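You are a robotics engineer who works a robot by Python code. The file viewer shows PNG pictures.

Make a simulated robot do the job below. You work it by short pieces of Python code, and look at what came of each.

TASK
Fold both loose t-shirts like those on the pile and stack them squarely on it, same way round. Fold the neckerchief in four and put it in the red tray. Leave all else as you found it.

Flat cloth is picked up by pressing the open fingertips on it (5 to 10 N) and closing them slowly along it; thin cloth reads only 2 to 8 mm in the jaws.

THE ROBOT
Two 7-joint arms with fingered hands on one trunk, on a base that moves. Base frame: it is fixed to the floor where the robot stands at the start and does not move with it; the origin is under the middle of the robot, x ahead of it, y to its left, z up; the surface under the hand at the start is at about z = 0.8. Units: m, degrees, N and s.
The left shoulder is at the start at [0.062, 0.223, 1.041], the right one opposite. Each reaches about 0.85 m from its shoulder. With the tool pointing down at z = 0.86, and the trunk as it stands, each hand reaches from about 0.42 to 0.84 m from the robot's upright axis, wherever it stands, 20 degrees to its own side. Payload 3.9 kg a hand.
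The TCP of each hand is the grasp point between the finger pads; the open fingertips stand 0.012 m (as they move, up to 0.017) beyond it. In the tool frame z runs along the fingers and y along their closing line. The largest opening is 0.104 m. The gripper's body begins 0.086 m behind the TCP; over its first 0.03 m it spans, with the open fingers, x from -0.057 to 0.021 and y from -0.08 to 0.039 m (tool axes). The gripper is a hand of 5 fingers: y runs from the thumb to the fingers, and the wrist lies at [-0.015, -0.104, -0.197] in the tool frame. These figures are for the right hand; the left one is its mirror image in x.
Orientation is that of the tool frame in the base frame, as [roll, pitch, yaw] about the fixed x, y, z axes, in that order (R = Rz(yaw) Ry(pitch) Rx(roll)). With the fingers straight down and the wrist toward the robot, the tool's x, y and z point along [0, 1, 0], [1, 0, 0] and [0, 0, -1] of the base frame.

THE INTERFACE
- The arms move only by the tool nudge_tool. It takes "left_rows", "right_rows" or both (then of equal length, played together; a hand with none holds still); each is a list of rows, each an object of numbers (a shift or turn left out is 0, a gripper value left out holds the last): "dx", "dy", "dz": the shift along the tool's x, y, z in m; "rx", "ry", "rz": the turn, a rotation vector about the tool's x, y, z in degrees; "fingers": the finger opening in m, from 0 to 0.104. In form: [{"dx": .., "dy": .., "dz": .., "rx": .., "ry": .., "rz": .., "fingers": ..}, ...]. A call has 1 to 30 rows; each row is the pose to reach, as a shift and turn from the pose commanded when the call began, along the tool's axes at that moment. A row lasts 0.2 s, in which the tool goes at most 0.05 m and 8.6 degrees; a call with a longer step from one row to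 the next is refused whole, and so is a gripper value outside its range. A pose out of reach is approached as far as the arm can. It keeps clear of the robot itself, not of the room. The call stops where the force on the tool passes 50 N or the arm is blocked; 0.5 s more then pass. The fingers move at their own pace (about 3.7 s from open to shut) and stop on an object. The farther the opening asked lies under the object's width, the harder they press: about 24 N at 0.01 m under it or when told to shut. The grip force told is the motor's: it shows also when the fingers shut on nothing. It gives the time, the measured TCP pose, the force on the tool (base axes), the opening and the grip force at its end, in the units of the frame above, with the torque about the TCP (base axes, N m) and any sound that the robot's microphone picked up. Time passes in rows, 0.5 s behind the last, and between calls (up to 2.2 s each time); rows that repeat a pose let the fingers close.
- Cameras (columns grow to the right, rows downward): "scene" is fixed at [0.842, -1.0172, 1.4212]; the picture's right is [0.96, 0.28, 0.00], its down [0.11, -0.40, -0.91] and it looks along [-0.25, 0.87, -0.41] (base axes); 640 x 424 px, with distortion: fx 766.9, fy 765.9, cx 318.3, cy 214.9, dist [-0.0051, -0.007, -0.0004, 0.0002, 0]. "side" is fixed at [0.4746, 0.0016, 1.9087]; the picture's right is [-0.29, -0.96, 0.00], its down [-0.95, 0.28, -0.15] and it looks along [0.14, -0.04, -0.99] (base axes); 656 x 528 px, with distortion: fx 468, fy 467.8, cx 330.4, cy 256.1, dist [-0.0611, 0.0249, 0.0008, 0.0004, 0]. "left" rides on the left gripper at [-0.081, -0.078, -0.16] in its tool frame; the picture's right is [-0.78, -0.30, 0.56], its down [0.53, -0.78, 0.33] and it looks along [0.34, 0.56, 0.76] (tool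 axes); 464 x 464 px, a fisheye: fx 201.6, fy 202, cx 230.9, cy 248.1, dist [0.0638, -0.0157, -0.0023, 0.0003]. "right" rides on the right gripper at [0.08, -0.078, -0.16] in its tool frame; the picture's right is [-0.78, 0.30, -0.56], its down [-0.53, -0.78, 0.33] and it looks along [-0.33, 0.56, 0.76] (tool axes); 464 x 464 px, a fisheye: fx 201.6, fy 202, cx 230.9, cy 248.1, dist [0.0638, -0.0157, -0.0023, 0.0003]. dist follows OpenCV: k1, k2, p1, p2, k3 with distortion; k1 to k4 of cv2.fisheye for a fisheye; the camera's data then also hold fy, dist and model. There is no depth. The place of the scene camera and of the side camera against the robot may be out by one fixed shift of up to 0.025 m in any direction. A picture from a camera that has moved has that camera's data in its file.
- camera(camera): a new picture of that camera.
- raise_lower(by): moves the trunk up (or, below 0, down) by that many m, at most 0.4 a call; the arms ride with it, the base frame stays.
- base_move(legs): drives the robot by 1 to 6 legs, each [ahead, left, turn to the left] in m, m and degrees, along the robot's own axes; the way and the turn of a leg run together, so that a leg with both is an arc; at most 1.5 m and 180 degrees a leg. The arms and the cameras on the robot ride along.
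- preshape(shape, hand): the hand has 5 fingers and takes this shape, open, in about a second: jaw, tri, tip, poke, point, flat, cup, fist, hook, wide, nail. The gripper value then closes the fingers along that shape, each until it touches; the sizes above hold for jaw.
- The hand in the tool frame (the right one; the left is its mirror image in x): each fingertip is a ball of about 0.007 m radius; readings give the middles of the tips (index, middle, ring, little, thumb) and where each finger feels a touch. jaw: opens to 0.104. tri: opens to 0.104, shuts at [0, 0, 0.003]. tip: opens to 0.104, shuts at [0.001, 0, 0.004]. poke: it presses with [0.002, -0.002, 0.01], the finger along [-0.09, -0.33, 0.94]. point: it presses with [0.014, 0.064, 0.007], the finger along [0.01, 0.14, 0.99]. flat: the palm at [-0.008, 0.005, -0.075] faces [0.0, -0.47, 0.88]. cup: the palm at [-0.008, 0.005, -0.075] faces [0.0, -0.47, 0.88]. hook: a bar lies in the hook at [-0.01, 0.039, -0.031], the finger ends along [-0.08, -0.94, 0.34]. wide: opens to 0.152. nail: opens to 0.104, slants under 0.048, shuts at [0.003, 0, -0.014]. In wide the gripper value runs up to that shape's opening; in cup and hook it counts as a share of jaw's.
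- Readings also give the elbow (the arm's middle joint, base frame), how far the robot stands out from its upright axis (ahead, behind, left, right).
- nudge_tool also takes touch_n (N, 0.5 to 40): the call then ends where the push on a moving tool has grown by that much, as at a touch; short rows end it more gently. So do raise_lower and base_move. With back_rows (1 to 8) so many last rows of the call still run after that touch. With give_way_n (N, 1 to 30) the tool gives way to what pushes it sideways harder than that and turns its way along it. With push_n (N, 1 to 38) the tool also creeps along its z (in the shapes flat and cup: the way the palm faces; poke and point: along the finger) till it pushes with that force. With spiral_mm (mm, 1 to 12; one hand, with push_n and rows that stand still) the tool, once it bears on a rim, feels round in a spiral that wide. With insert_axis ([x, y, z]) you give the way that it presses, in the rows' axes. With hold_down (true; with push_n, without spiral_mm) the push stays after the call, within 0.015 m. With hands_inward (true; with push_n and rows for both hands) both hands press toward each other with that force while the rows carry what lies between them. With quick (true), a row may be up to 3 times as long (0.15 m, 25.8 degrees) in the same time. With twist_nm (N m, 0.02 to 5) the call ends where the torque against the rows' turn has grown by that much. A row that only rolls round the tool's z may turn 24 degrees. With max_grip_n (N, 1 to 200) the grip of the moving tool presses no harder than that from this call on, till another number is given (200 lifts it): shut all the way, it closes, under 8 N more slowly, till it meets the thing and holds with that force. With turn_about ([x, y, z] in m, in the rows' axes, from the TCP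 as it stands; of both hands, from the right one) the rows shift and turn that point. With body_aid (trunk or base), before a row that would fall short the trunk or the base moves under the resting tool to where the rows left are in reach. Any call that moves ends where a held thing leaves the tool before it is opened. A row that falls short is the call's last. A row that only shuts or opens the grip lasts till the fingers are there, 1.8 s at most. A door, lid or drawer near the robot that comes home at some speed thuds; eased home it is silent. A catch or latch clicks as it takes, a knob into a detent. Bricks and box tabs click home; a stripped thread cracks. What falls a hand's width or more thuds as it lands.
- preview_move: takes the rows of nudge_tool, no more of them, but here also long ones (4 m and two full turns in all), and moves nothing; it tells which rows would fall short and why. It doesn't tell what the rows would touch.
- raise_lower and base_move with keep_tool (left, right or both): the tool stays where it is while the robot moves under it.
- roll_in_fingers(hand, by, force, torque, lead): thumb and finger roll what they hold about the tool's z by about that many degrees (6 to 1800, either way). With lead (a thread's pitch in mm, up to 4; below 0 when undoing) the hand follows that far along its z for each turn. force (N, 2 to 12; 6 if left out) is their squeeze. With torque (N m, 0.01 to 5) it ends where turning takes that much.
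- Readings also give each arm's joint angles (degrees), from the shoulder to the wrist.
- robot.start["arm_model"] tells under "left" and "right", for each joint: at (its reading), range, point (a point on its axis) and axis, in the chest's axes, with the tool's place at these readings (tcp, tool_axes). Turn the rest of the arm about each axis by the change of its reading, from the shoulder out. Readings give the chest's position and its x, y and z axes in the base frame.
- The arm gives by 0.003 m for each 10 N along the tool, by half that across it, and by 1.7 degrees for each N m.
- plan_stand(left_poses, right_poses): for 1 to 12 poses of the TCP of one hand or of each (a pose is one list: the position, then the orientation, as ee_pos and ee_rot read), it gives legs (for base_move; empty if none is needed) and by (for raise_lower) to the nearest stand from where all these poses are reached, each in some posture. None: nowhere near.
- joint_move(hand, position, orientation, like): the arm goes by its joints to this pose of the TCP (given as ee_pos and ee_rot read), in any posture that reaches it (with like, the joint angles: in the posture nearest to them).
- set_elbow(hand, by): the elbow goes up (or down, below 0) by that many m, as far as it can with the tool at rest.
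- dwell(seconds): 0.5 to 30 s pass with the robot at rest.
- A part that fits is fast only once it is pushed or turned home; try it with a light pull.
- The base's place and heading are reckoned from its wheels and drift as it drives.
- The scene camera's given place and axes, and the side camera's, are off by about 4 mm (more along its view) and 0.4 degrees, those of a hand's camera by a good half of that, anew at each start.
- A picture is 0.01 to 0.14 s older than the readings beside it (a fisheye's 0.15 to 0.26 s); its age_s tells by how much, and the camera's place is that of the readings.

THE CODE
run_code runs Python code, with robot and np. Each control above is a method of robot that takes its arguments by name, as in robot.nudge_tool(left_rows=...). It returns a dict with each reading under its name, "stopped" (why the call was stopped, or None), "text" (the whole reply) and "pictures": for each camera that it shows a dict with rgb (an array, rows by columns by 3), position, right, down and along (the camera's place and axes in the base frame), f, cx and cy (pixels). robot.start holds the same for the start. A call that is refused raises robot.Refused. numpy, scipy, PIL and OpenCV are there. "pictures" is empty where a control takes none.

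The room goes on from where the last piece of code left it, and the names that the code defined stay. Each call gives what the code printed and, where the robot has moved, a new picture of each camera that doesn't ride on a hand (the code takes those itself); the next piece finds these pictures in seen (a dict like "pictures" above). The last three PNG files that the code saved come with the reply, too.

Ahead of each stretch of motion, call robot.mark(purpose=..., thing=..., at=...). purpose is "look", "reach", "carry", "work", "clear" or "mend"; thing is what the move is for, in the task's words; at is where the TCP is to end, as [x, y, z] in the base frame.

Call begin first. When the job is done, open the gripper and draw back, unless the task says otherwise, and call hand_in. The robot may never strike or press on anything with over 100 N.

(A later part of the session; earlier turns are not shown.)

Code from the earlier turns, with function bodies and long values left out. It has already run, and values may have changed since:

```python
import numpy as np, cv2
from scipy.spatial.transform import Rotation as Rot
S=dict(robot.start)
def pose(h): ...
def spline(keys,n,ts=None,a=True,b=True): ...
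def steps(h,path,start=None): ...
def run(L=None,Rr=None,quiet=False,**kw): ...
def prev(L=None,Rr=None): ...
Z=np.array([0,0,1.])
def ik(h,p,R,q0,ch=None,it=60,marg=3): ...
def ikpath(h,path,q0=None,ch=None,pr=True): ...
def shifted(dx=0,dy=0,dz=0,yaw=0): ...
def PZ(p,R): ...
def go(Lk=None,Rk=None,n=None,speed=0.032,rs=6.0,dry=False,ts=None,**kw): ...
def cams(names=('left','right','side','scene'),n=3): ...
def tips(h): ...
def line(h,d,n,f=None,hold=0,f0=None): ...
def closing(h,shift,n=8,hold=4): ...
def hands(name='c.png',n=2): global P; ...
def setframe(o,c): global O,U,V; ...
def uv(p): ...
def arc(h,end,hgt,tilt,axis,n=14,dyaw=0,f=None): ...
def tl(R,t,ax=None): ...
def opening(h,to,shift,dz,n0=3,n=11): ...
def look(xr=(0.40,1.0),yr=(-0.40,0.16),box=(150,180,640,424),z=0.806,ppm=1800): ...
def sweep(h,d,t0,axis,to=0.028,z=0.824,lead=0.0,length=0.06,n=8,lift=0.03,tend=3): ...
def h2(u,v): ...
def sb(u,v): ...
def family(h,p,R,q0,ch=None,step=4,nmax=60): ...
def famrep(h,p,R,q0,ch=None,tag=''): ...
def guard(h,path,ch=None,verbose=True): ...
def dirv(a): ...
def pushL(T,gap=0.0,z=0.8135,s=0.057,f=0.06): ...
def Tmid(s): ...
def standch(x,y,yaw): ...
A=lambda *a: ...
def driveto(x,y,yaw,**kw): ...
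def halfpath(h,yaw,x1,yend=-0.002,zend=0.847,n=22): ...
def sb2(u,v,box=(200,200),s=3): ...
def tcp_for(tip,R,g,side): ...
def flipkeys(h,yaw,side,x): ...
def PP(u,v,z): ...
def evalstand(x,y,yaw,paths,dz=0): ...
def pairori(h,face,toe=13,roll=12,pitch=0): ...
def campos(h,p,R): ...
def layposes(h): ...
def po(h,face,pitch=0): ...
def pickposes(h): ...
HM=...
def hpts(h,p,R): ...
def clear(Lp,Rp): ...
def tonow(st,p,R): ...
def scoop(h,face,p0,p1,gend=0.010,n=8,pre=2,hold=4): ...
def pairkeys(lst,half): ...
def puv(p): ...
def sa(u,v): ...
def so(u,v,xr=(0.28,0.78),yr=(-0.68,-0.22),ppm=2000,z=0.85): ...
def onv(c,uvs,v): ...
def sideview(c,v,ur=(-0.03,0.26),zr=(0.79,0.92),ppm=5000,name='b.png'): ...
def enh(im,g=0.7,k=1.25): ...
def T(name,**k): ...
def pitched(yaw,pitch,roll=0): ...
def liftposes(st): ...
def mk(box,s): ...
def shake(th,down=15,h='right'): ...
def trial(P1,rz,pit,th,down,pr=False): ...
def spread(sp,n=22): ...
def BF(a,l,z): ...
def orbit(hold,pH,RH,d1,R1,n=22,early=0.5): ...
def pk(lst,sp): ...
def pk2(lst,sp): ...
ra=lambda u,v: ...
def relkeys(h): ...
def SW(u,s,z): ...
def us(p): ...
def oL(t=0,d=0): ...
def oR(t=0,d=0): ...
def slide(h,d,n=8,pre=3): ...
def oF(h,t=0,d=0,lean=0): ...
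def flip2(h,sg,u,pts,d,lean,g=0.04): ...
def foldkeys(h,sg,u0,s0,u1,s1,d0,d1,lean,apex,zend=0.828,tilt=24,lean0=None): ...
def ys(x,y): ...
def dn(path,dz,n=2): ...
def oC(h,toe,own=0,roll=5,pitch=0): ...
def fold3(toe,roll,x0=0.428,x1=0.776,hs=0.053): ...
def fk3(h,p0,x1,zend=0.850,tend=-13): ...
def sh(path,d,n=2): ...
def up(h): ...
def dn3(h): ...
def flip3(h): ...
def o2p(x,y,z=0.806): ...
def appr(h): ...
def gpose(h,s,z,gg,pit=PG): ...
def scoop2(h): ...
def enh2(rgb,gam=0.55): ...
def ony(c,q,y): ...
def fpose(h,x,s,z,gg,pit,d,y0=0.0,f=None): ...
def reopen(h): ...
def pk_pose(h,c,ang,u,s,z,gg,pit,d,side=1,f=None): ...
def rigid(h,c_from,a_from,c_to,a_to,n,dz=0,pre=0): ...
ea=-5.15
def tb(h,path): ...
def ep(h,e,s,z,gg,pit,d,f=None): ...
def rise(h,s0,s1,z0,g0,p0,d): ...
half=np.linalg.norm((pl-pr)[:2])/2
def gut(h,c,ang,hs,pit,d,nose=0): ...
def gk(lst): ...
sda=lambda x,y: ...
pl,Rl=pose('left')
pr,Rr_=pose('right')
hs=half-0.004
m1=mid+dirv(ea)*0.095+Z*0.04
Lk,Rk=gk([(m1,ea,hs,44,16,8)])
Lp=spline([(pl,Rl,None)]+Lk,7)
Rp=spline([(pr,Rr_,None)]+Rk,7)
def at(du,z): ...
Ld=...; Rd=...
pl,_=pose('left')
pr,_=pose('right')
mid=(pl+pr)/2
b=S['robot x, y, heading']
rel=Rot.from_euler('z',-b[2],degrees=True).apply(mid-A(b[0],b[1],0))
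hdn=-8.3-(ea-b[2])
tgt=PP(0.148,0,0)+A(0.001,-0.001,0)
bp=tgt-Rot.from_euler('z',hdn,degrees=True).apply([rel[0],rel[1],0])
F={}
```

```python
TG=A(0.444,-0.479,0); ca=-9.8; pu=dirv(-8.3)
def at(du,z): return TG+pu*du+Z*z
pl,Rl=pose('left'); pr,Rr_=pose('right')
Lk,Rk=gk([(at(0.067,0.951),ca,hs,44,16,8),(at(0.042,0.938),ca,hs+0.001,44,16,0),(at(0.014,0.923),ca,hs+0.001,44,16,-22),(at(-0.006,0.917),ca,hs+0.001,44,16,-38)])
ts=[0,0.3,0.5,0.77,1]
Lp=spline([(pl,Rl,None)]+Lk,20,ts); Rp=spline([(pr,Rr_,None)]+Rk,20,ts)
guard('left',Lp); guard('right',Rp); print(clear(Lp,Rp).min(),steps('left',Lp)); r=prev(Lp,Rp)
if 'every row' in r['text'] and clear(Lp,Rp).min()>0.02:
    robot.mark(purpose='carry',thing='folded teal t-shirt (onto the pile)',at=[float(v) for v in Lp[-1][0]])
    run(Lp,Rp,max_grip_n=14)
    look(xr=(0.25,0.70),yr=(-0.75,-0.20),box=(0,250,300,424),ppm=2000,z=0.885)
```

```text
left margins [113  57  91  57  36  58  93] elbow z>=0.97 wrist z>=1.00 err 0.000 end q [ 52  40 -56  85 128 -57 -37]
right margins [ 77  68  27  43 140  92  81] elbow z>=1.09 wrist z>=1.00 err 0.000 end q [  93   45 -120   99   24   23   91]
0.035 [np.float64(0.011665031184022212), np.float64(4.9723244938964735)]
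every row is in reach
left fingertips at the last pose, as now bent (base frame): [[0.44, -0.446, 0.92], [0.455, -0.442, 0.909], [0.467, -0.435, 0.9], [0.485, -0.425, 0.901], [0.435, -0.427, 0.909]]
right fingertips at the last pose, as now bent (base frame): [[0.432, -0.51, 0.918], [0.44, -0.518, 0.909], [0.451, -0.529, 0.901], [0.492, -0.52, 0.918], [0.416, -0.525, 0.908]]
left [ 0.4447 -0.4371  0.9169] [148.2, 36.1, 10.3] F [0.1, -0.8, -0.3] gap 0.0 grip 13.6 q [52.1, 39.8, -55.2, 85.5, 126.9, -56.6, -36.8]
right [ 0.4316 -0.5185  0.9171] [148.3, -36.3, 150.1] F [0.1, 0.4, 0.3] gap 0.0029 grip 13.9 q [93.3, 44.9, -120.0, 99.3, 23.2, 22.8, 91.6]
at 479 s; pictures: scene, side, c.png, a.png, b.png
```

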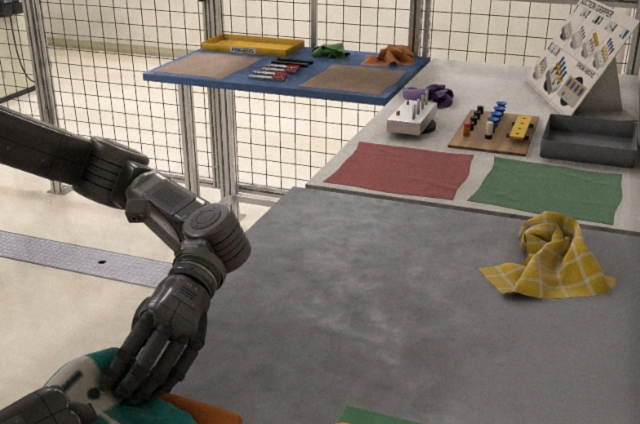

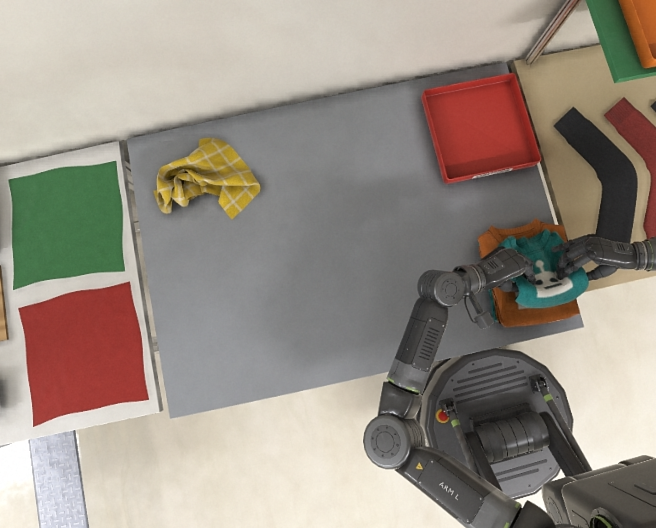

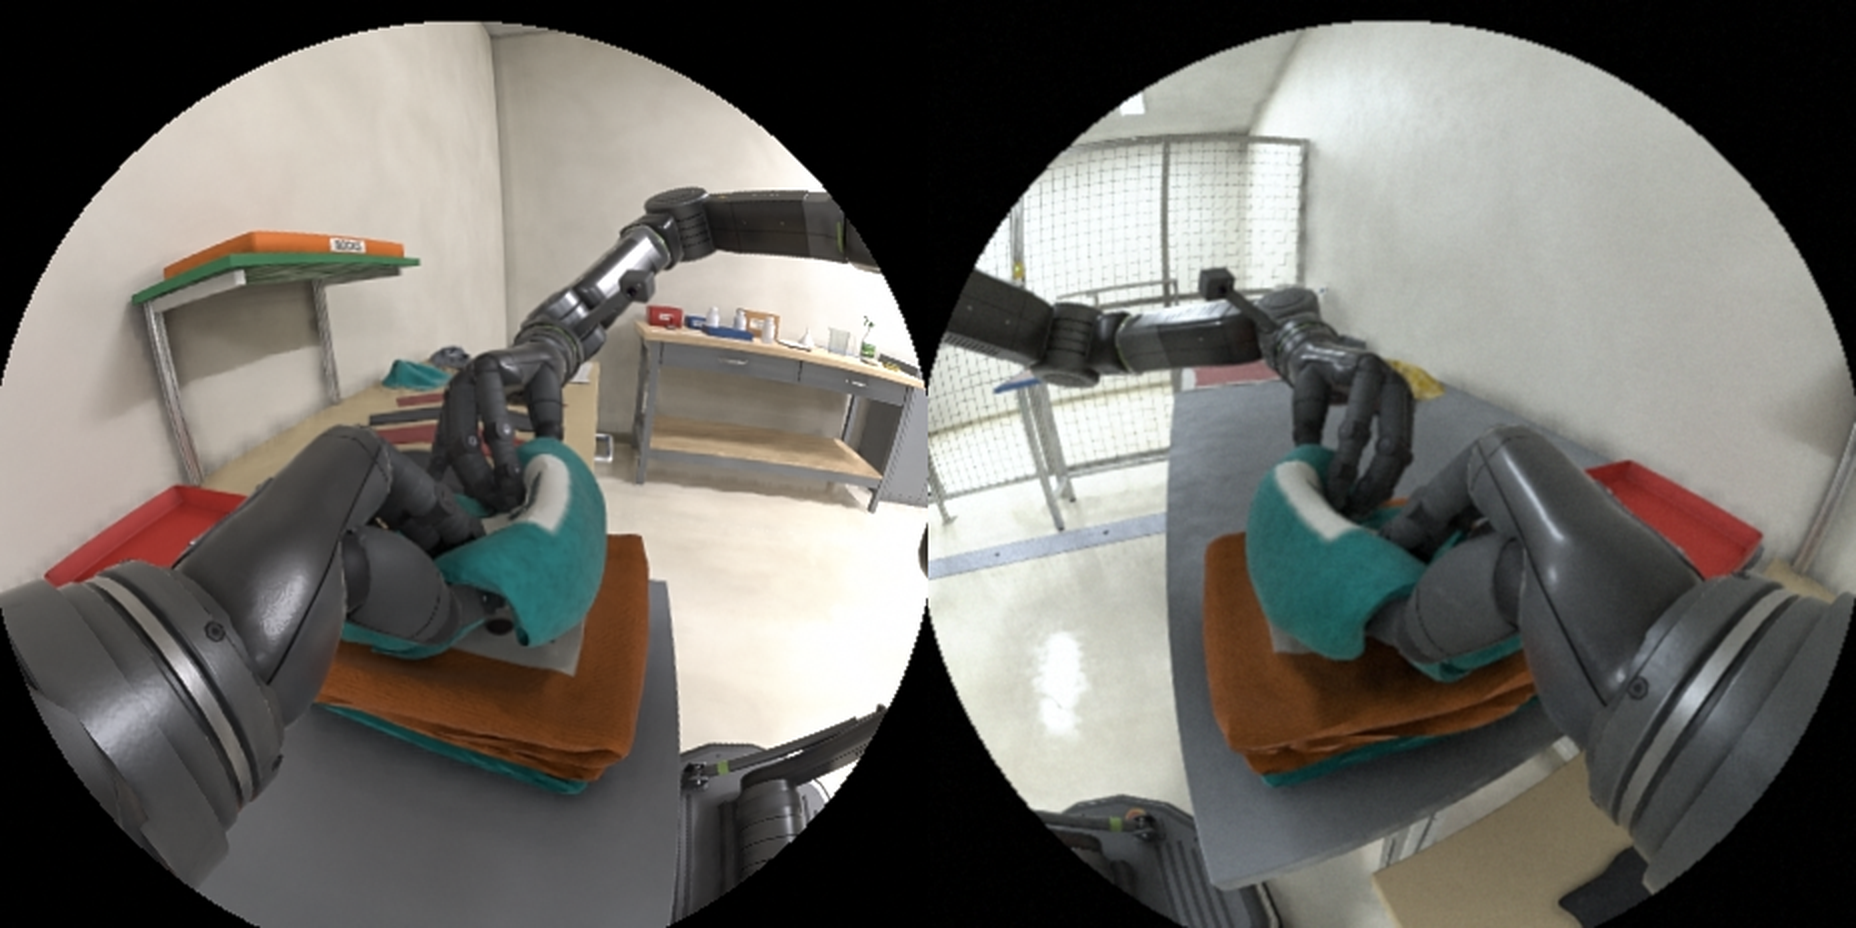

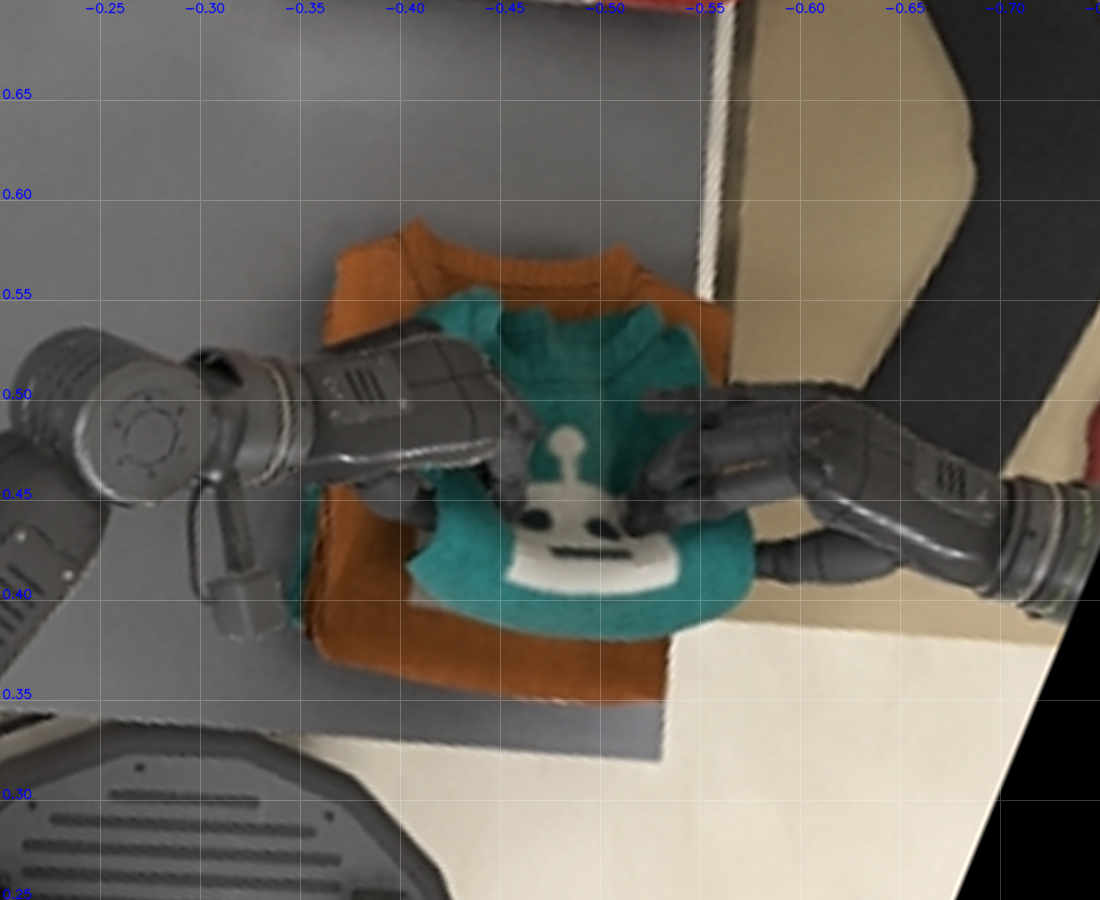

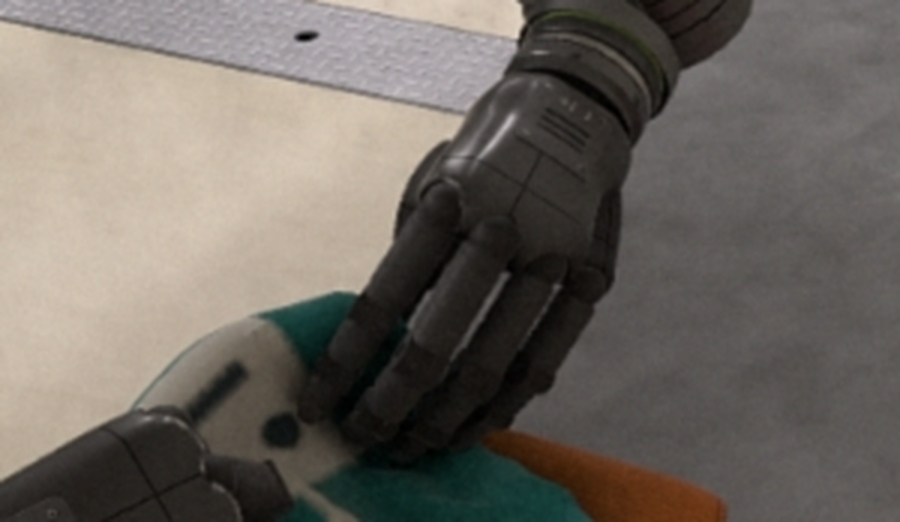

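```python
import inspect
print(pose('left'),pose('right'))
```

```text
(array([ 0.4447, -0.4371,  0.9169]), Rotation.from_matrix(array([[ 0.795 ,  0.4574, -0.3985],
                            [ 0.1445, -0.7807, -0.608 ],
                            [-0.5892,  0.4258, -0.6867]]))) (array([ 0.4316, -0.5185,  0.9171]), Rotation.from_matrix(array([[-0.6987,  0.6938, -0.1747],
                            [ 0.4017,  0.5825,  0.7066],
                            [ 0.592 ,  0.4235, -0.6857]])))
at 479 s; pictures: none, as the robot has not moved
```

```python
look(xr=(0.25,0.70),yr=(-0.70,-0.25),box=(0,180,320,424),z=0.88,ppm=1800)
print(tips('left'),tips('right'))
```

```text
[[ 0.44   -0.4453  0.9202]
 [ 0.4544 -0.4427  0.9081]
 [ 0.4673 -0.4343  0.8999]
 [ 0.4841 -0.4253  0.9007]
 [ 0.4351 -0.4278  0.908 ]] [[ 0.4328 -0.5105  0.919 ]
 [ 0.4409 -0.5174  0.9095]
 [ 0.4502 -0.5297  0.9007]
 [ 0.4924 -0.5208  0.9169]
 [ 0.4184 -0.5259  0.9064]]
at 482 s; pictures: c.png, a.png, b.png
```

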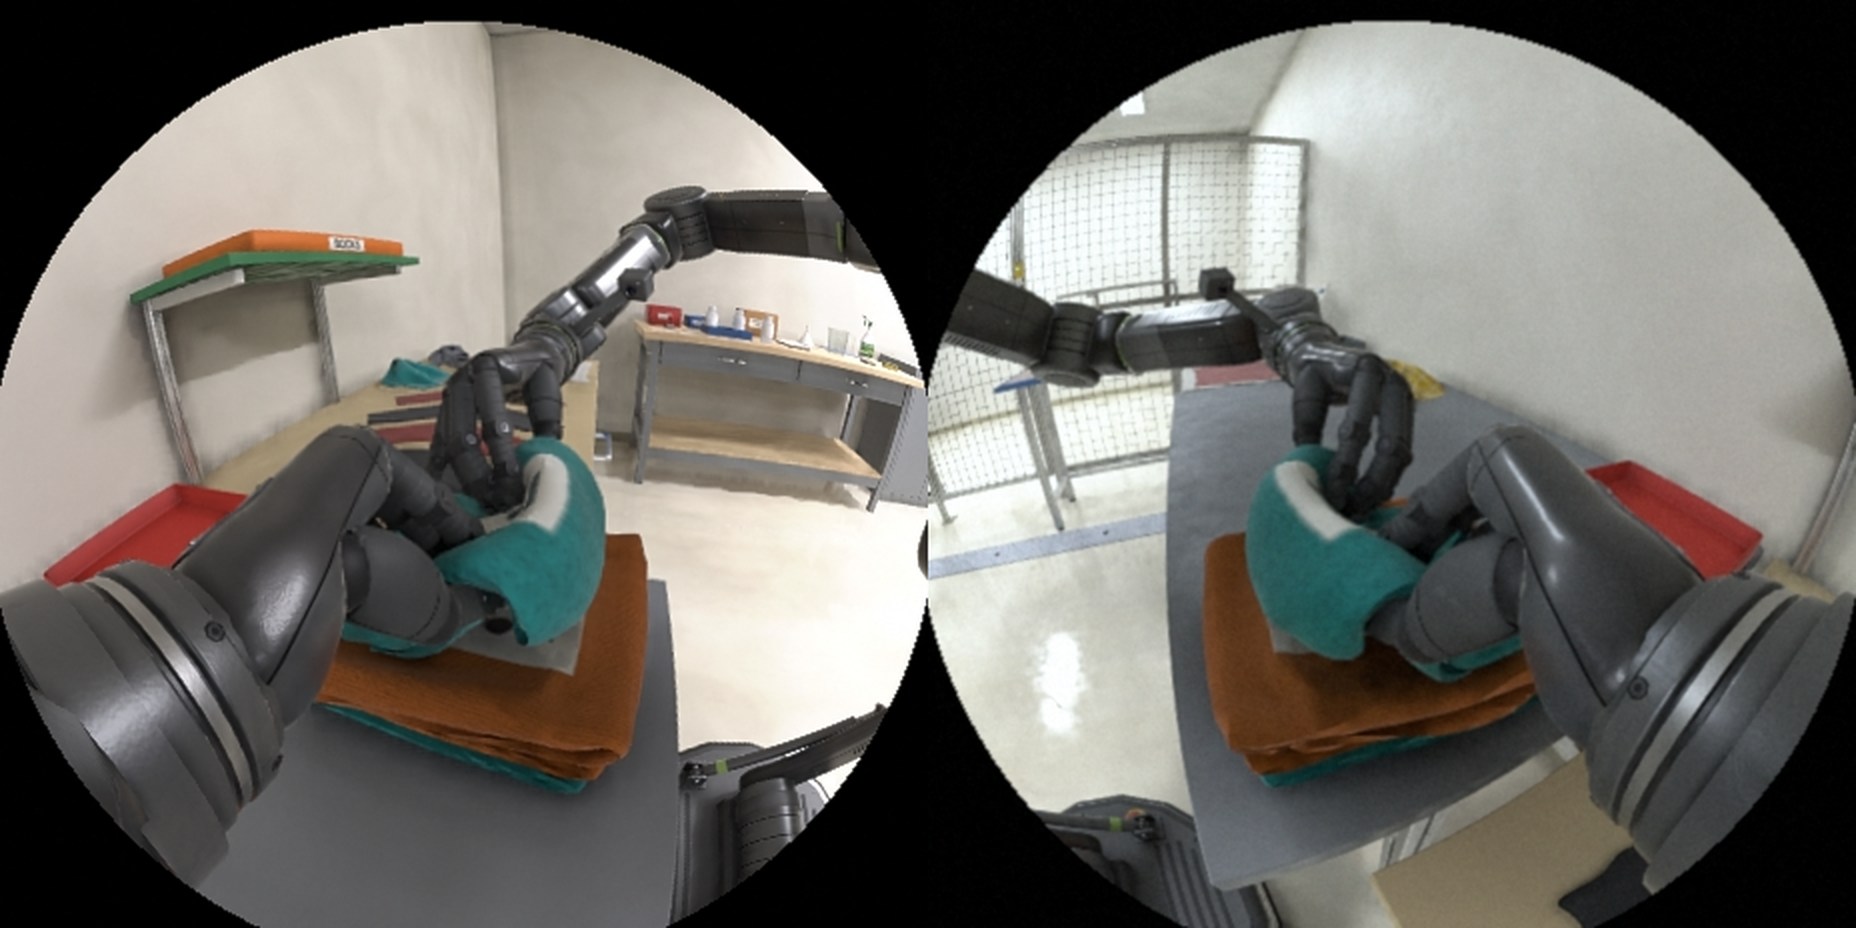

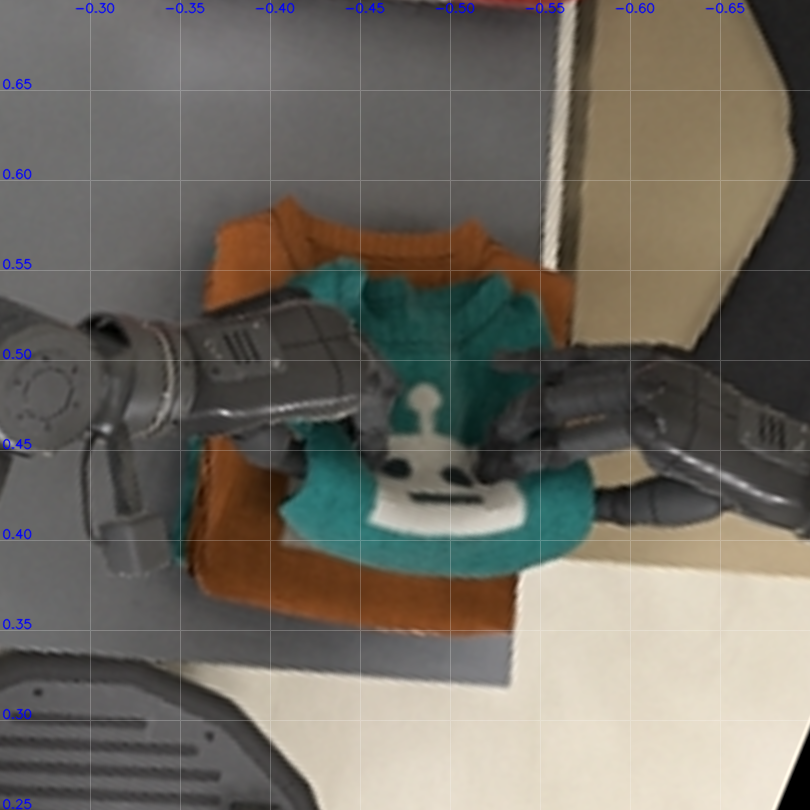

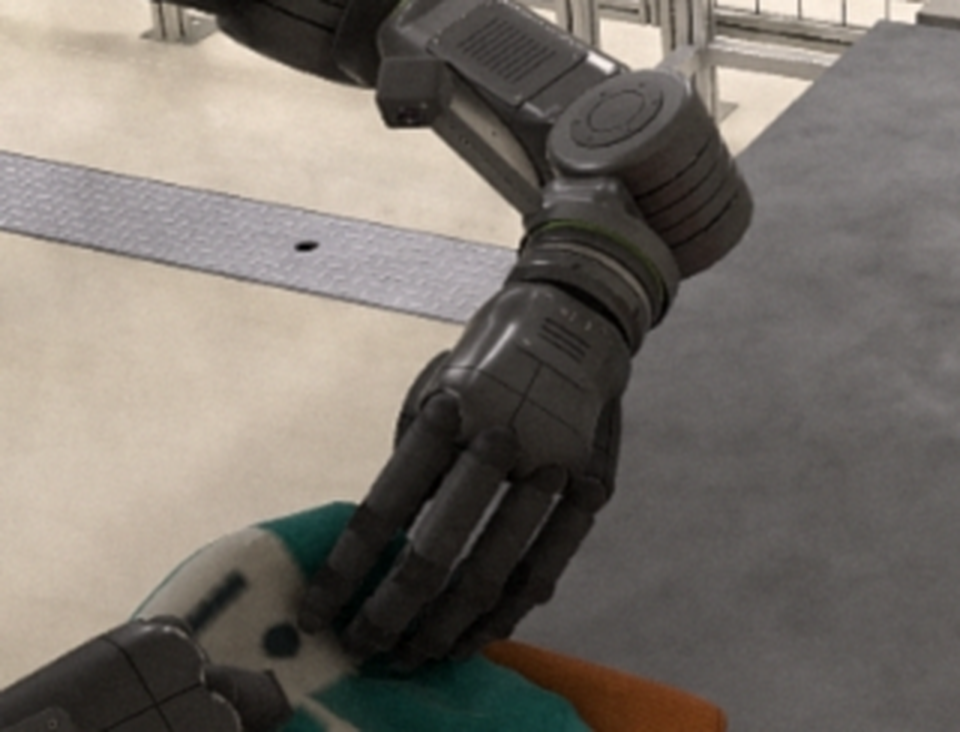

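```python
lf=dirv(-8.3+90)
keys=[(at(-0.001,0.907)+lf*0.004,ca,hs+0.002,47,16,-24),(at(0.004,0.895)+lf*0.006,-9.3,hs+0.004,50,15,-8)]
Lk,Rk=gk(keys)
Lp=spline([(*pose('left'),None)]+Lk,12); Rp=spline([(*pose('right'),None)]+Rk,12)
print(clear(Lp,Rp)); guard('left',Lp); guard('right',Rp); prev(Lp,Rp)
for h,p_ in (('left',Lp),('right',Rp)):
    print(h, p_[-1][0]+p_[-1][1].apply(np.array(S[h+'_fingertips'])))
print(HM)
```

```text
[0.038 0.039 0.04  0.041 0.042 0.044 0.045 0.046 0.047 0.049 0.05  0.05 ]
left margins [103  61  92  56  34  59  97] elbow z>=0.95 wrist z>=0.95 err 0.000 end q [ 37  38 -41  87 130 -52 -75]
right margins [ 78  68  28  43 141  92  81] elbow z>=1.05 wrist z>=0.95 err 0.000 end q [ 65  49 -92 100  19  20  53]
every row is in reach
left fingertips at the last pose, as now bent (base frame): [[0.45, -0.438, 0.897], [0.469, -0.436, 0.894], [0.484, -0.429, 0.891], [0.499, -0.418, 0.899], [0.453, -0.423, 0.881]]
right fingertips at the last pose, as now bent (base frame): [[0.442, -0.509, 0.897], [0.453, -0.516, 0.894], [0.466, -0.528, 0.891], [0.492, -0.52, 0.928], [0.436, -0.524, 0.879]]
left [[ 0.4501 -0.4378  0.8971]
 [ 0.4687 -0.4362  0.8934]
 [ 0.4841 -0.4283  0.8912]
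 [ 0.4985 -0.418   0.8985]
 [ 0.4524 -0.4231  0.881 ]]
right [[ 0.4418 -0.5094  0.8973]
 [ 0.4536 -0.5164  0.8935]
 [ 0.466  -0.5288  0.8908]
 [ 0.4932 -0.5207  0.9272]
 [ 0.4361 -0.5246  0.8788]]
[[-0.015  0.022 -0.025  0.028]
 [-0.017  0.03  -0.07   0.04 ]
 [-0.017 -0.015 -0.11   0.042]
 [ 0.    -0.03  -0.03   0.018]
 [ 0.    -0.035 -0.075  0.025]
 [-0.015 -0.06  -0.155  0.038]
 [-0.015 -0.104 -0.197  0.048]
 [ 0.08  -0.078 -0.16   0.025]
 [ 0.04  -0.085 -0.17   0.012]]
at 484 s; pictures: scene, side
```

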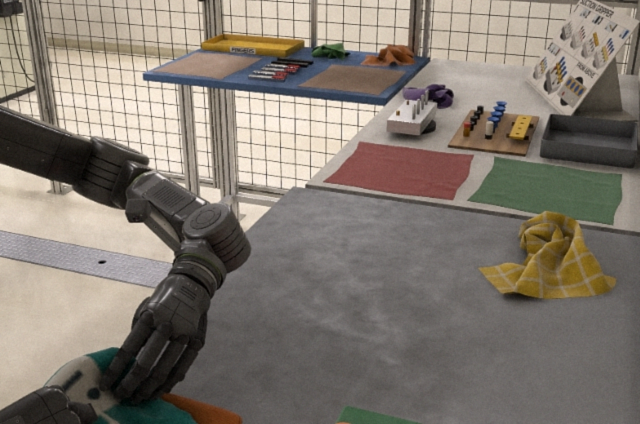

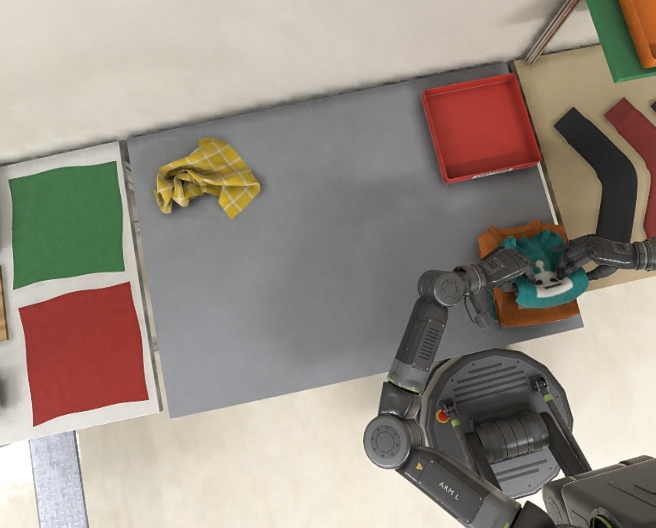

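```python
robot.mark(purpose='carry',thing='teal t-shirt onto the pile',at=[float(x) for x in Lp[-1][0]])
r=run(Lp,Rp)
look(xr=(0.25,0.70),yr=(-0.70,-0.25),box=(0,240,280,424),z=0.88,ppm=1800)
```

```text
left [ 0.4557 -0.4298  0.8954] [132.1, 8.2, 5.5] F [-0.7, -1.5, 0.2] gap 0.0 grip 14.3 q [36.5, 38.0, -41.0, 87.5, 130.1, -52.7, -74.2]
right [ 0.4412 -0.5168  0.8949] [132.1, -7.6, 155.9] F [-1.0, 1.0, 0.4] gap 0.0031 grip 14.1 q [65.1, 49.5, -91.6, 100.6, 17.9, 19.8, 53.8]
at 488 s; pictures: scene, side, c.png, a.png, b.png
```

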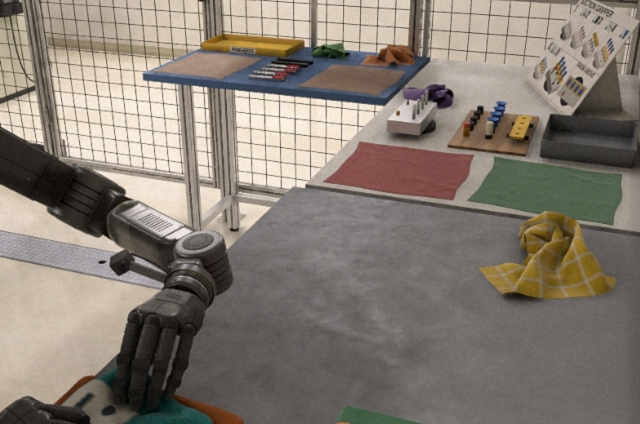

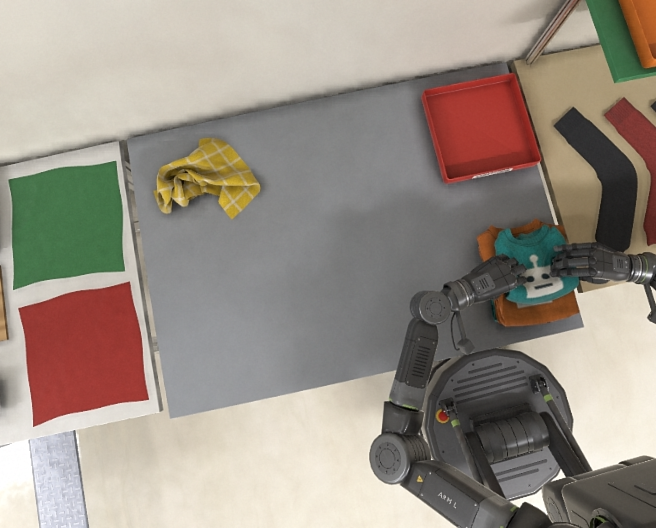

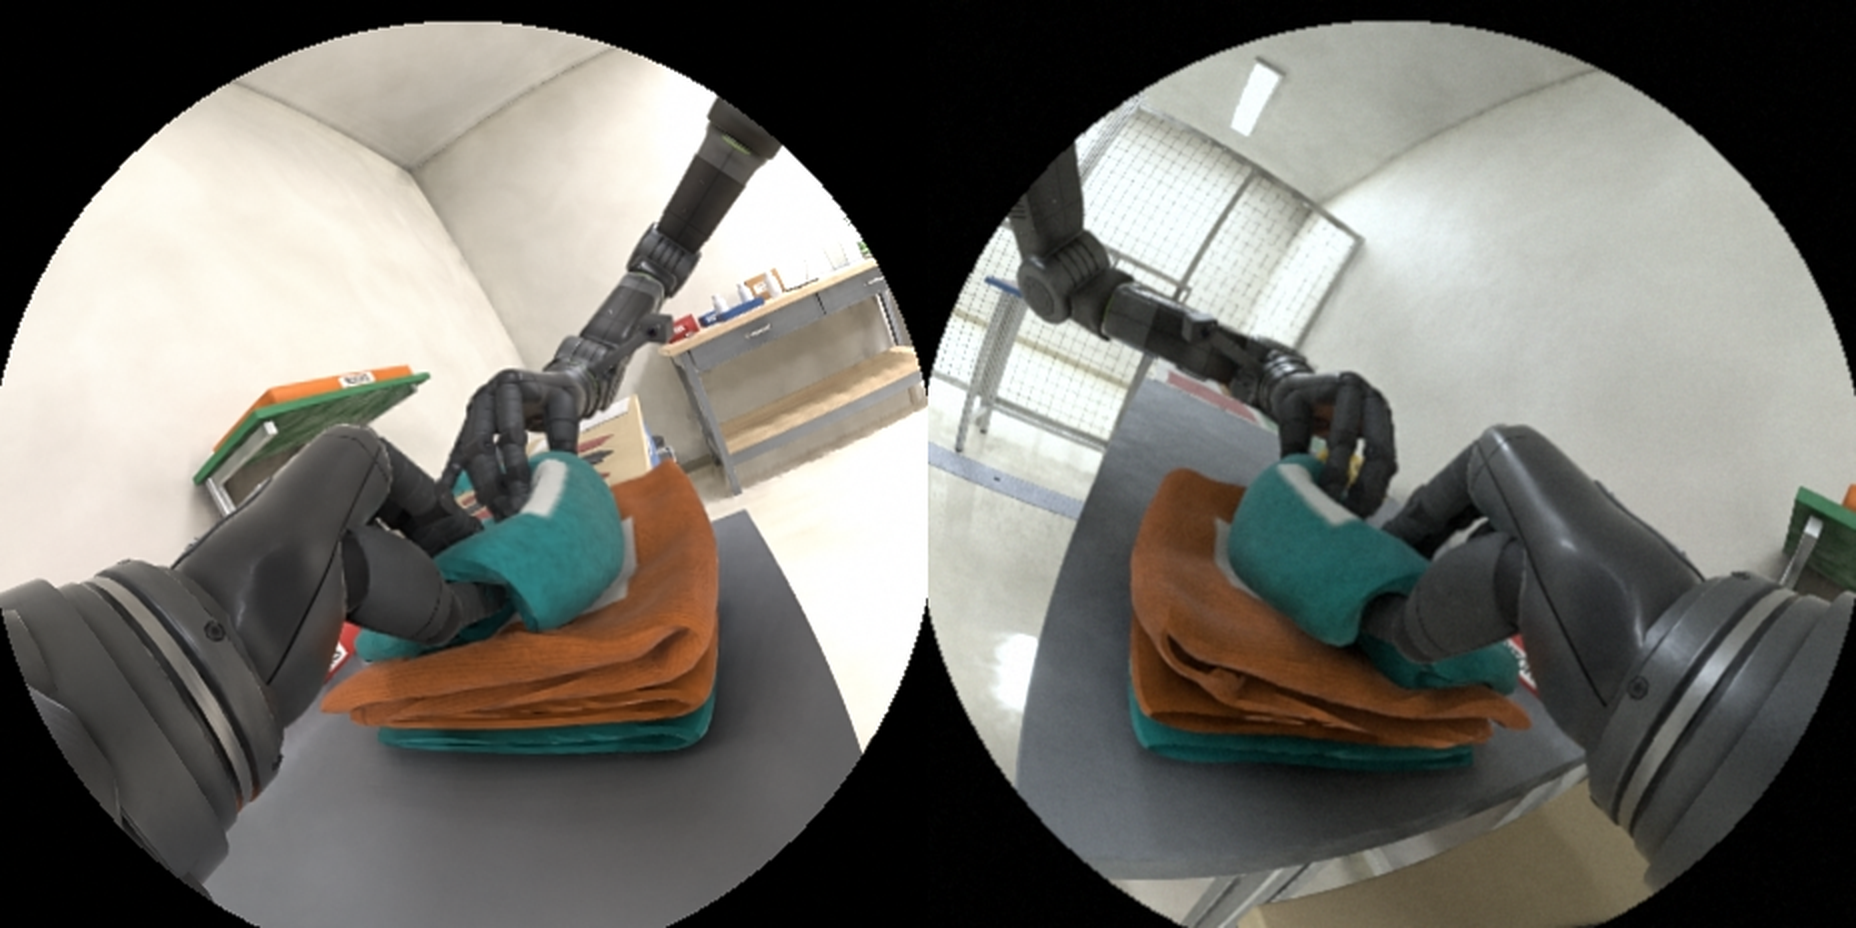

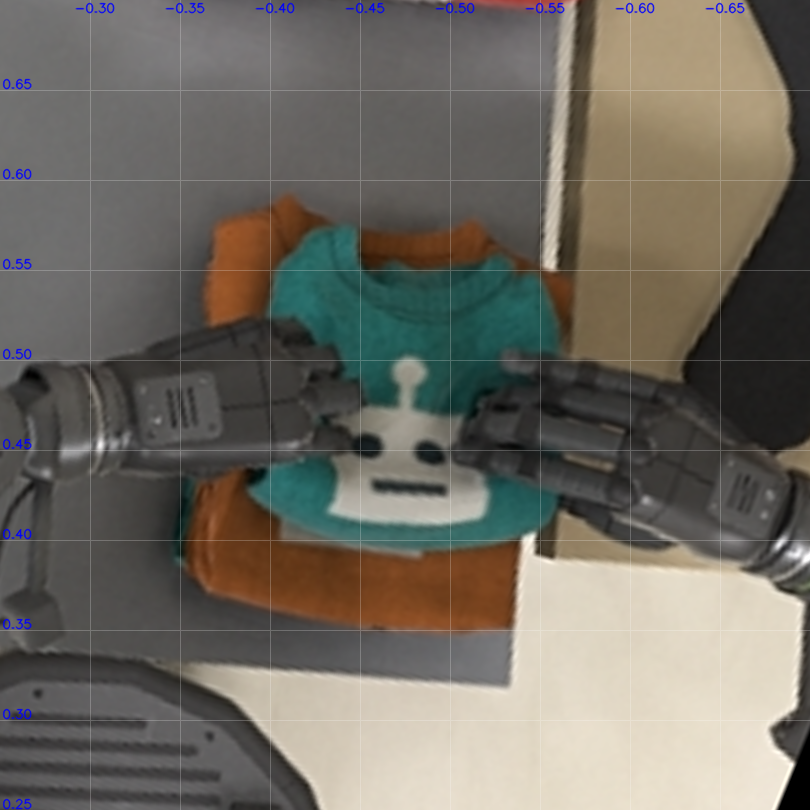

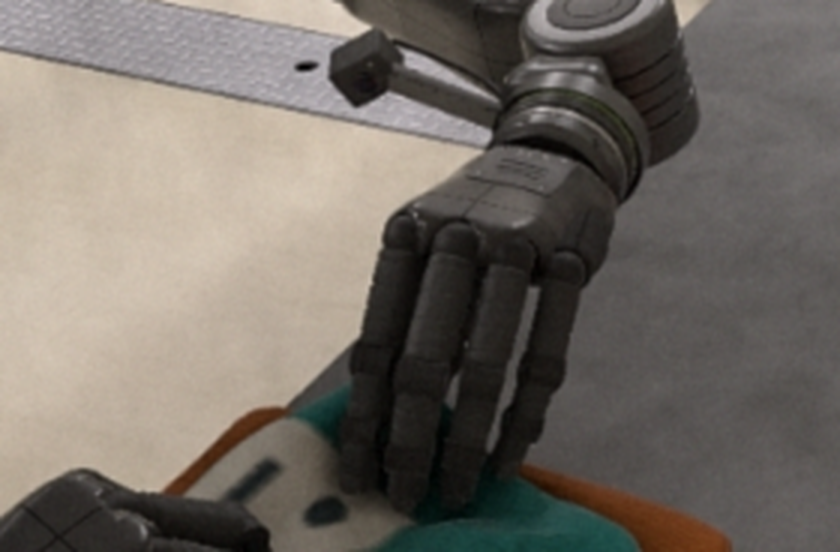

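```python
def hold_open(h,g,dz,n=8):
    p,R=pose(h)
    return [(p+Z*dz*min(1,(i+1)/5),R,g) for i in range(n)]
robot.mark(purpose='clear',thing='teal t-shirt on the pile',at=[float(x) for x in pose('left')[0]+Z*0.011])
r=run(hold_open('left',0.032,0.011),hold_open('right',0.032,0.011))
print(tips('left'),tips('right'))
look(xr=(0.25,0.70),yr=(-0.70,-0.25),box=(0,240,280,424),z=0.88,ppm=1800)
```

```text
left [ 0.4561 -0.4299  0.9057] [132.0, 8.2, 5.6] F [0.0, -0.1, -0.4] gap 0.0338 grip 0.0 q [37.9, 39.0, -42.0, 88.8, 130.9, -51.8, -73.0]
right [ 0.4413 -0.5175  0.9057] [132.1, -7.6, 155.9] F [-0.3, 0.1, -0.2] gap 0.0328 grip 0.1 q [66.8, 50.2, -92.1, 102.0, 17.9, 19.1, 55.0]
[[ 0.4537 -0.4485  0.9205]
 [ 0.4706 -0.4473  0.9188]
 [ 0.4884 -0.443   0.9191]
 [ 0.5027 -0.4337  0.9265]
 [ 0.4514 -0.4168  0.8859]] [[ 0.4443 -0.4997  0.9208]
 [ 0.4605 -0.5046  0.9189]
 [ 0.4749 -0.5153  0.9197]
 [ 0.4862 -0.5283  0.9271]
 [ 0.4335 -0.5284  0.8863]]
at 490 s; pictures: scene, side, c.png, a.png, b.png
```

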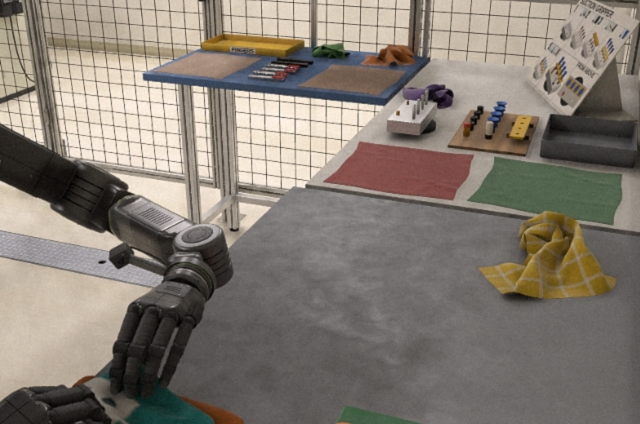

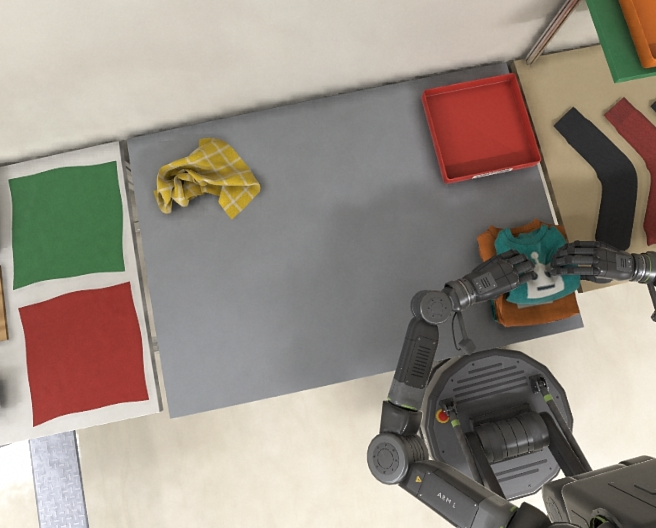

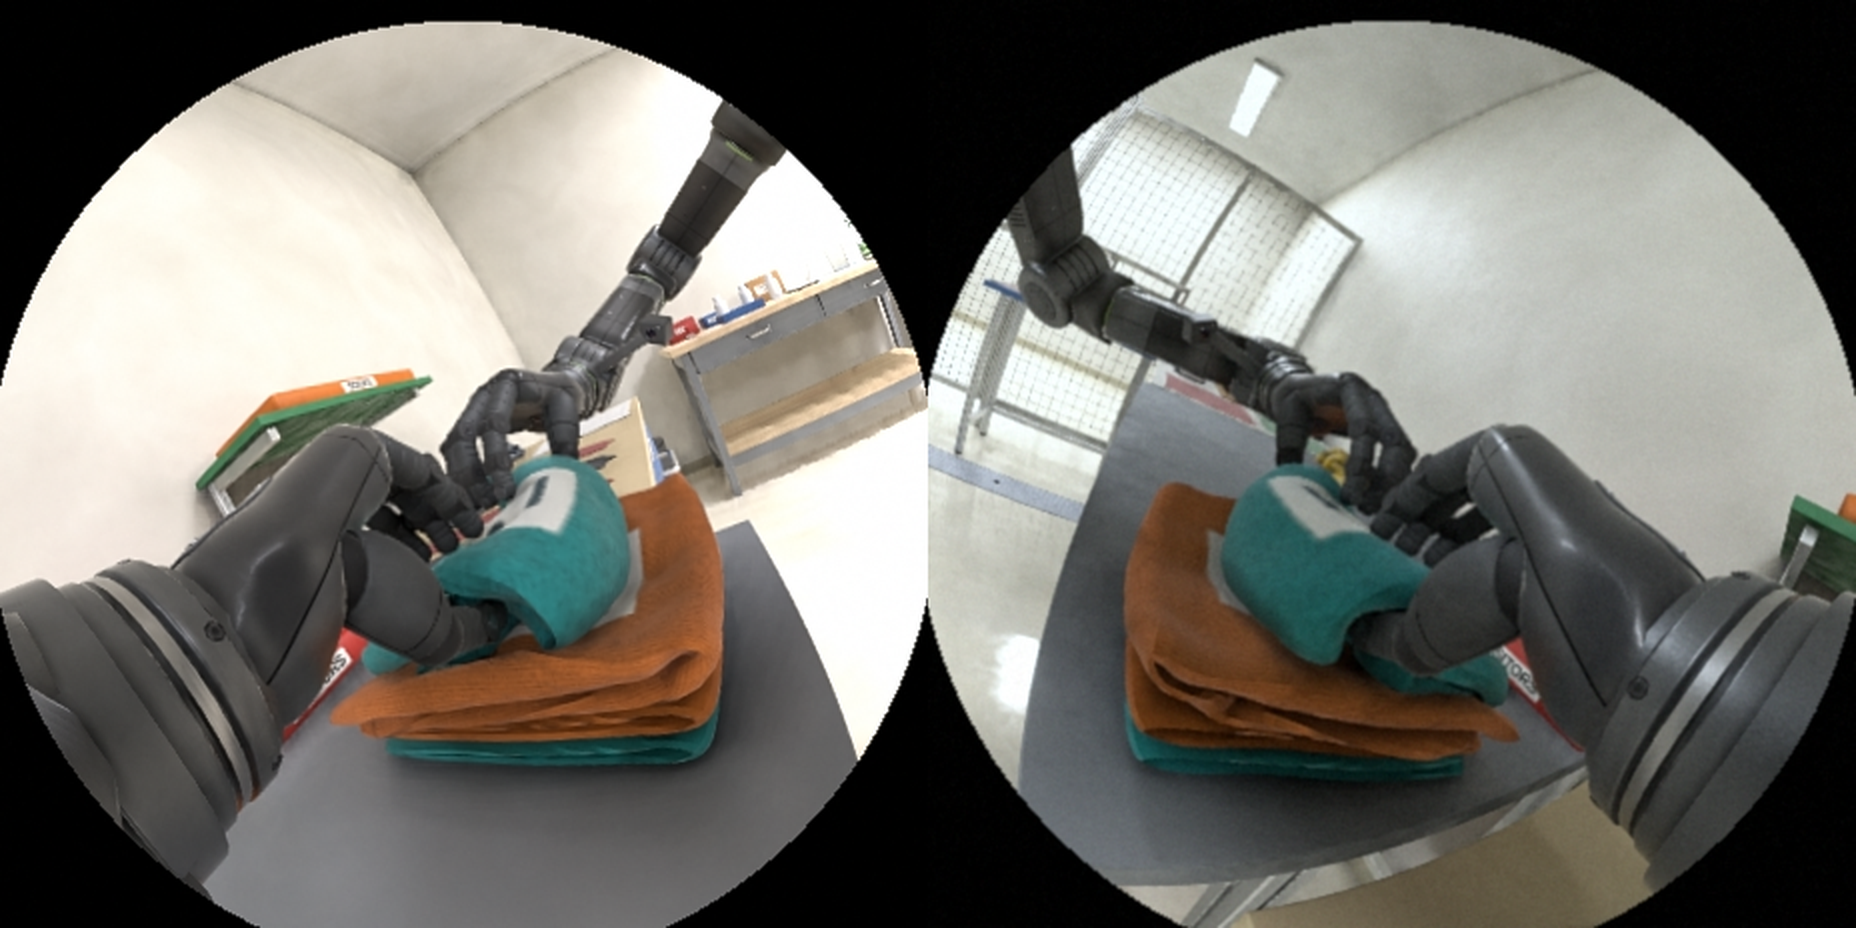

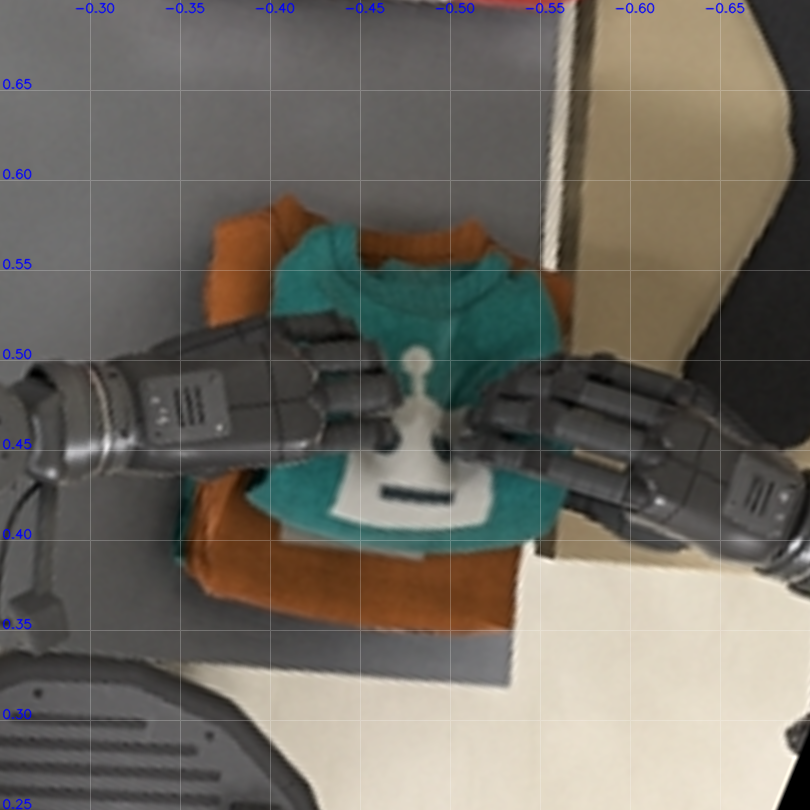

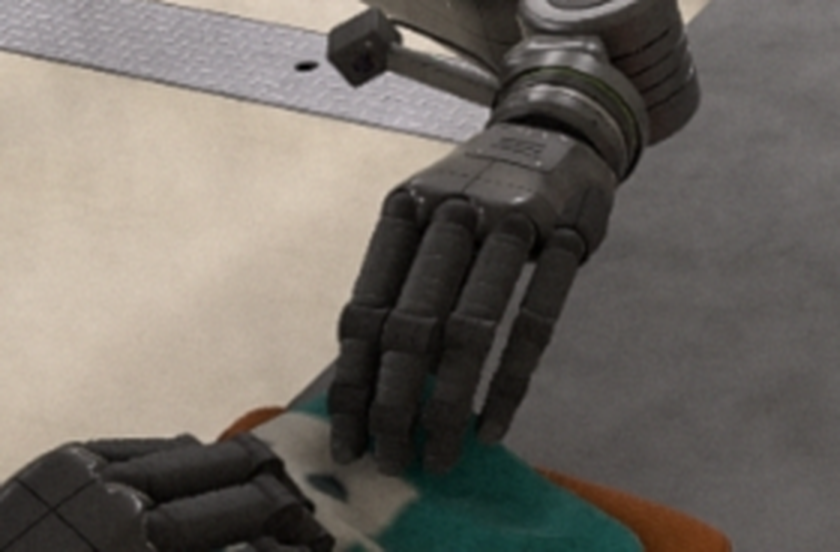

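```python
def sw(h,lst,n):
    p,R=pose(h); sg=1 if h=='left' else -1
    return spline([(p,R,None)]+[(p+pu*du+lf*sg*ds+Z*dz,R,None) for du,ds,dz in lst],n)
lst=[(-0.022,0.002,0.003),(-0.045,0.008,0.009)]
Lp=sw('left',lst,8); Rp=sw('right',lst,8)
guard('left',Lp); guard('right',Rp); prev(Lp,Rp)
robot.mark(purpose='work',thing='lay out the fold end of the teal t-shirt',at=[float(x) for x in Lp[-1][0]])
r=run(Lp,Rp)
look(xr=(0.25,0.70),yr=(-0.70,-0.25),box=(0,240,280,424),z=0.88,ppm=1800)
```

```text
left margins [ 98  62 105  45  32  63  99] elbow z>=0.95 wrist z>=0.96 err 0.000 end q [ 32  45 -40  99 132 -48 -72]
right margins [103  73  55  32 145  96 117] elbow z>=1.06 wrist z>=0.96 err 0.000 end q [ 62  56 -89 112  19  15  51]
every row is in reach
left fingertips at the last pose, as now bent (base frame): [[0.411, -0.434, 0.93], [0.427, -0.433, 0.928], [0.444, -0.429, 0.929], [0.46, -0.42, 0.936], [0.409, -0.402, 0.895]]
right fingertips at the last pose, as now bent (base frame): [[0.399, -0.5, 0.93], [0.415, -0.506, 0.929], [0.429, -0.516, 0.928], [0.44, -0.529, 0.937], [0.387, -0.53, 0.895]]
left [ 0.4124 -0.4154  0.9146] [132.1, 8.2, 5.5] F [0.1, -0.3, -0.4] gap 0.0338 grip 0.1 q [31.5, 45.3, -39.3, 99.8, 131.2, -48.4, -71.1]
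right [ 0.3949 -0.5181  0.9153] [132.1, -7.6, 155.9] F [-0.4, 0.1, -0.1] gap 0.0328 grip 0.1 q [62.2, 55.8, -88.6, 112.6, 18.6, 14.0, 51.5]
at 492 s; pictures: scene, side, c.png, a.png, b.png
```

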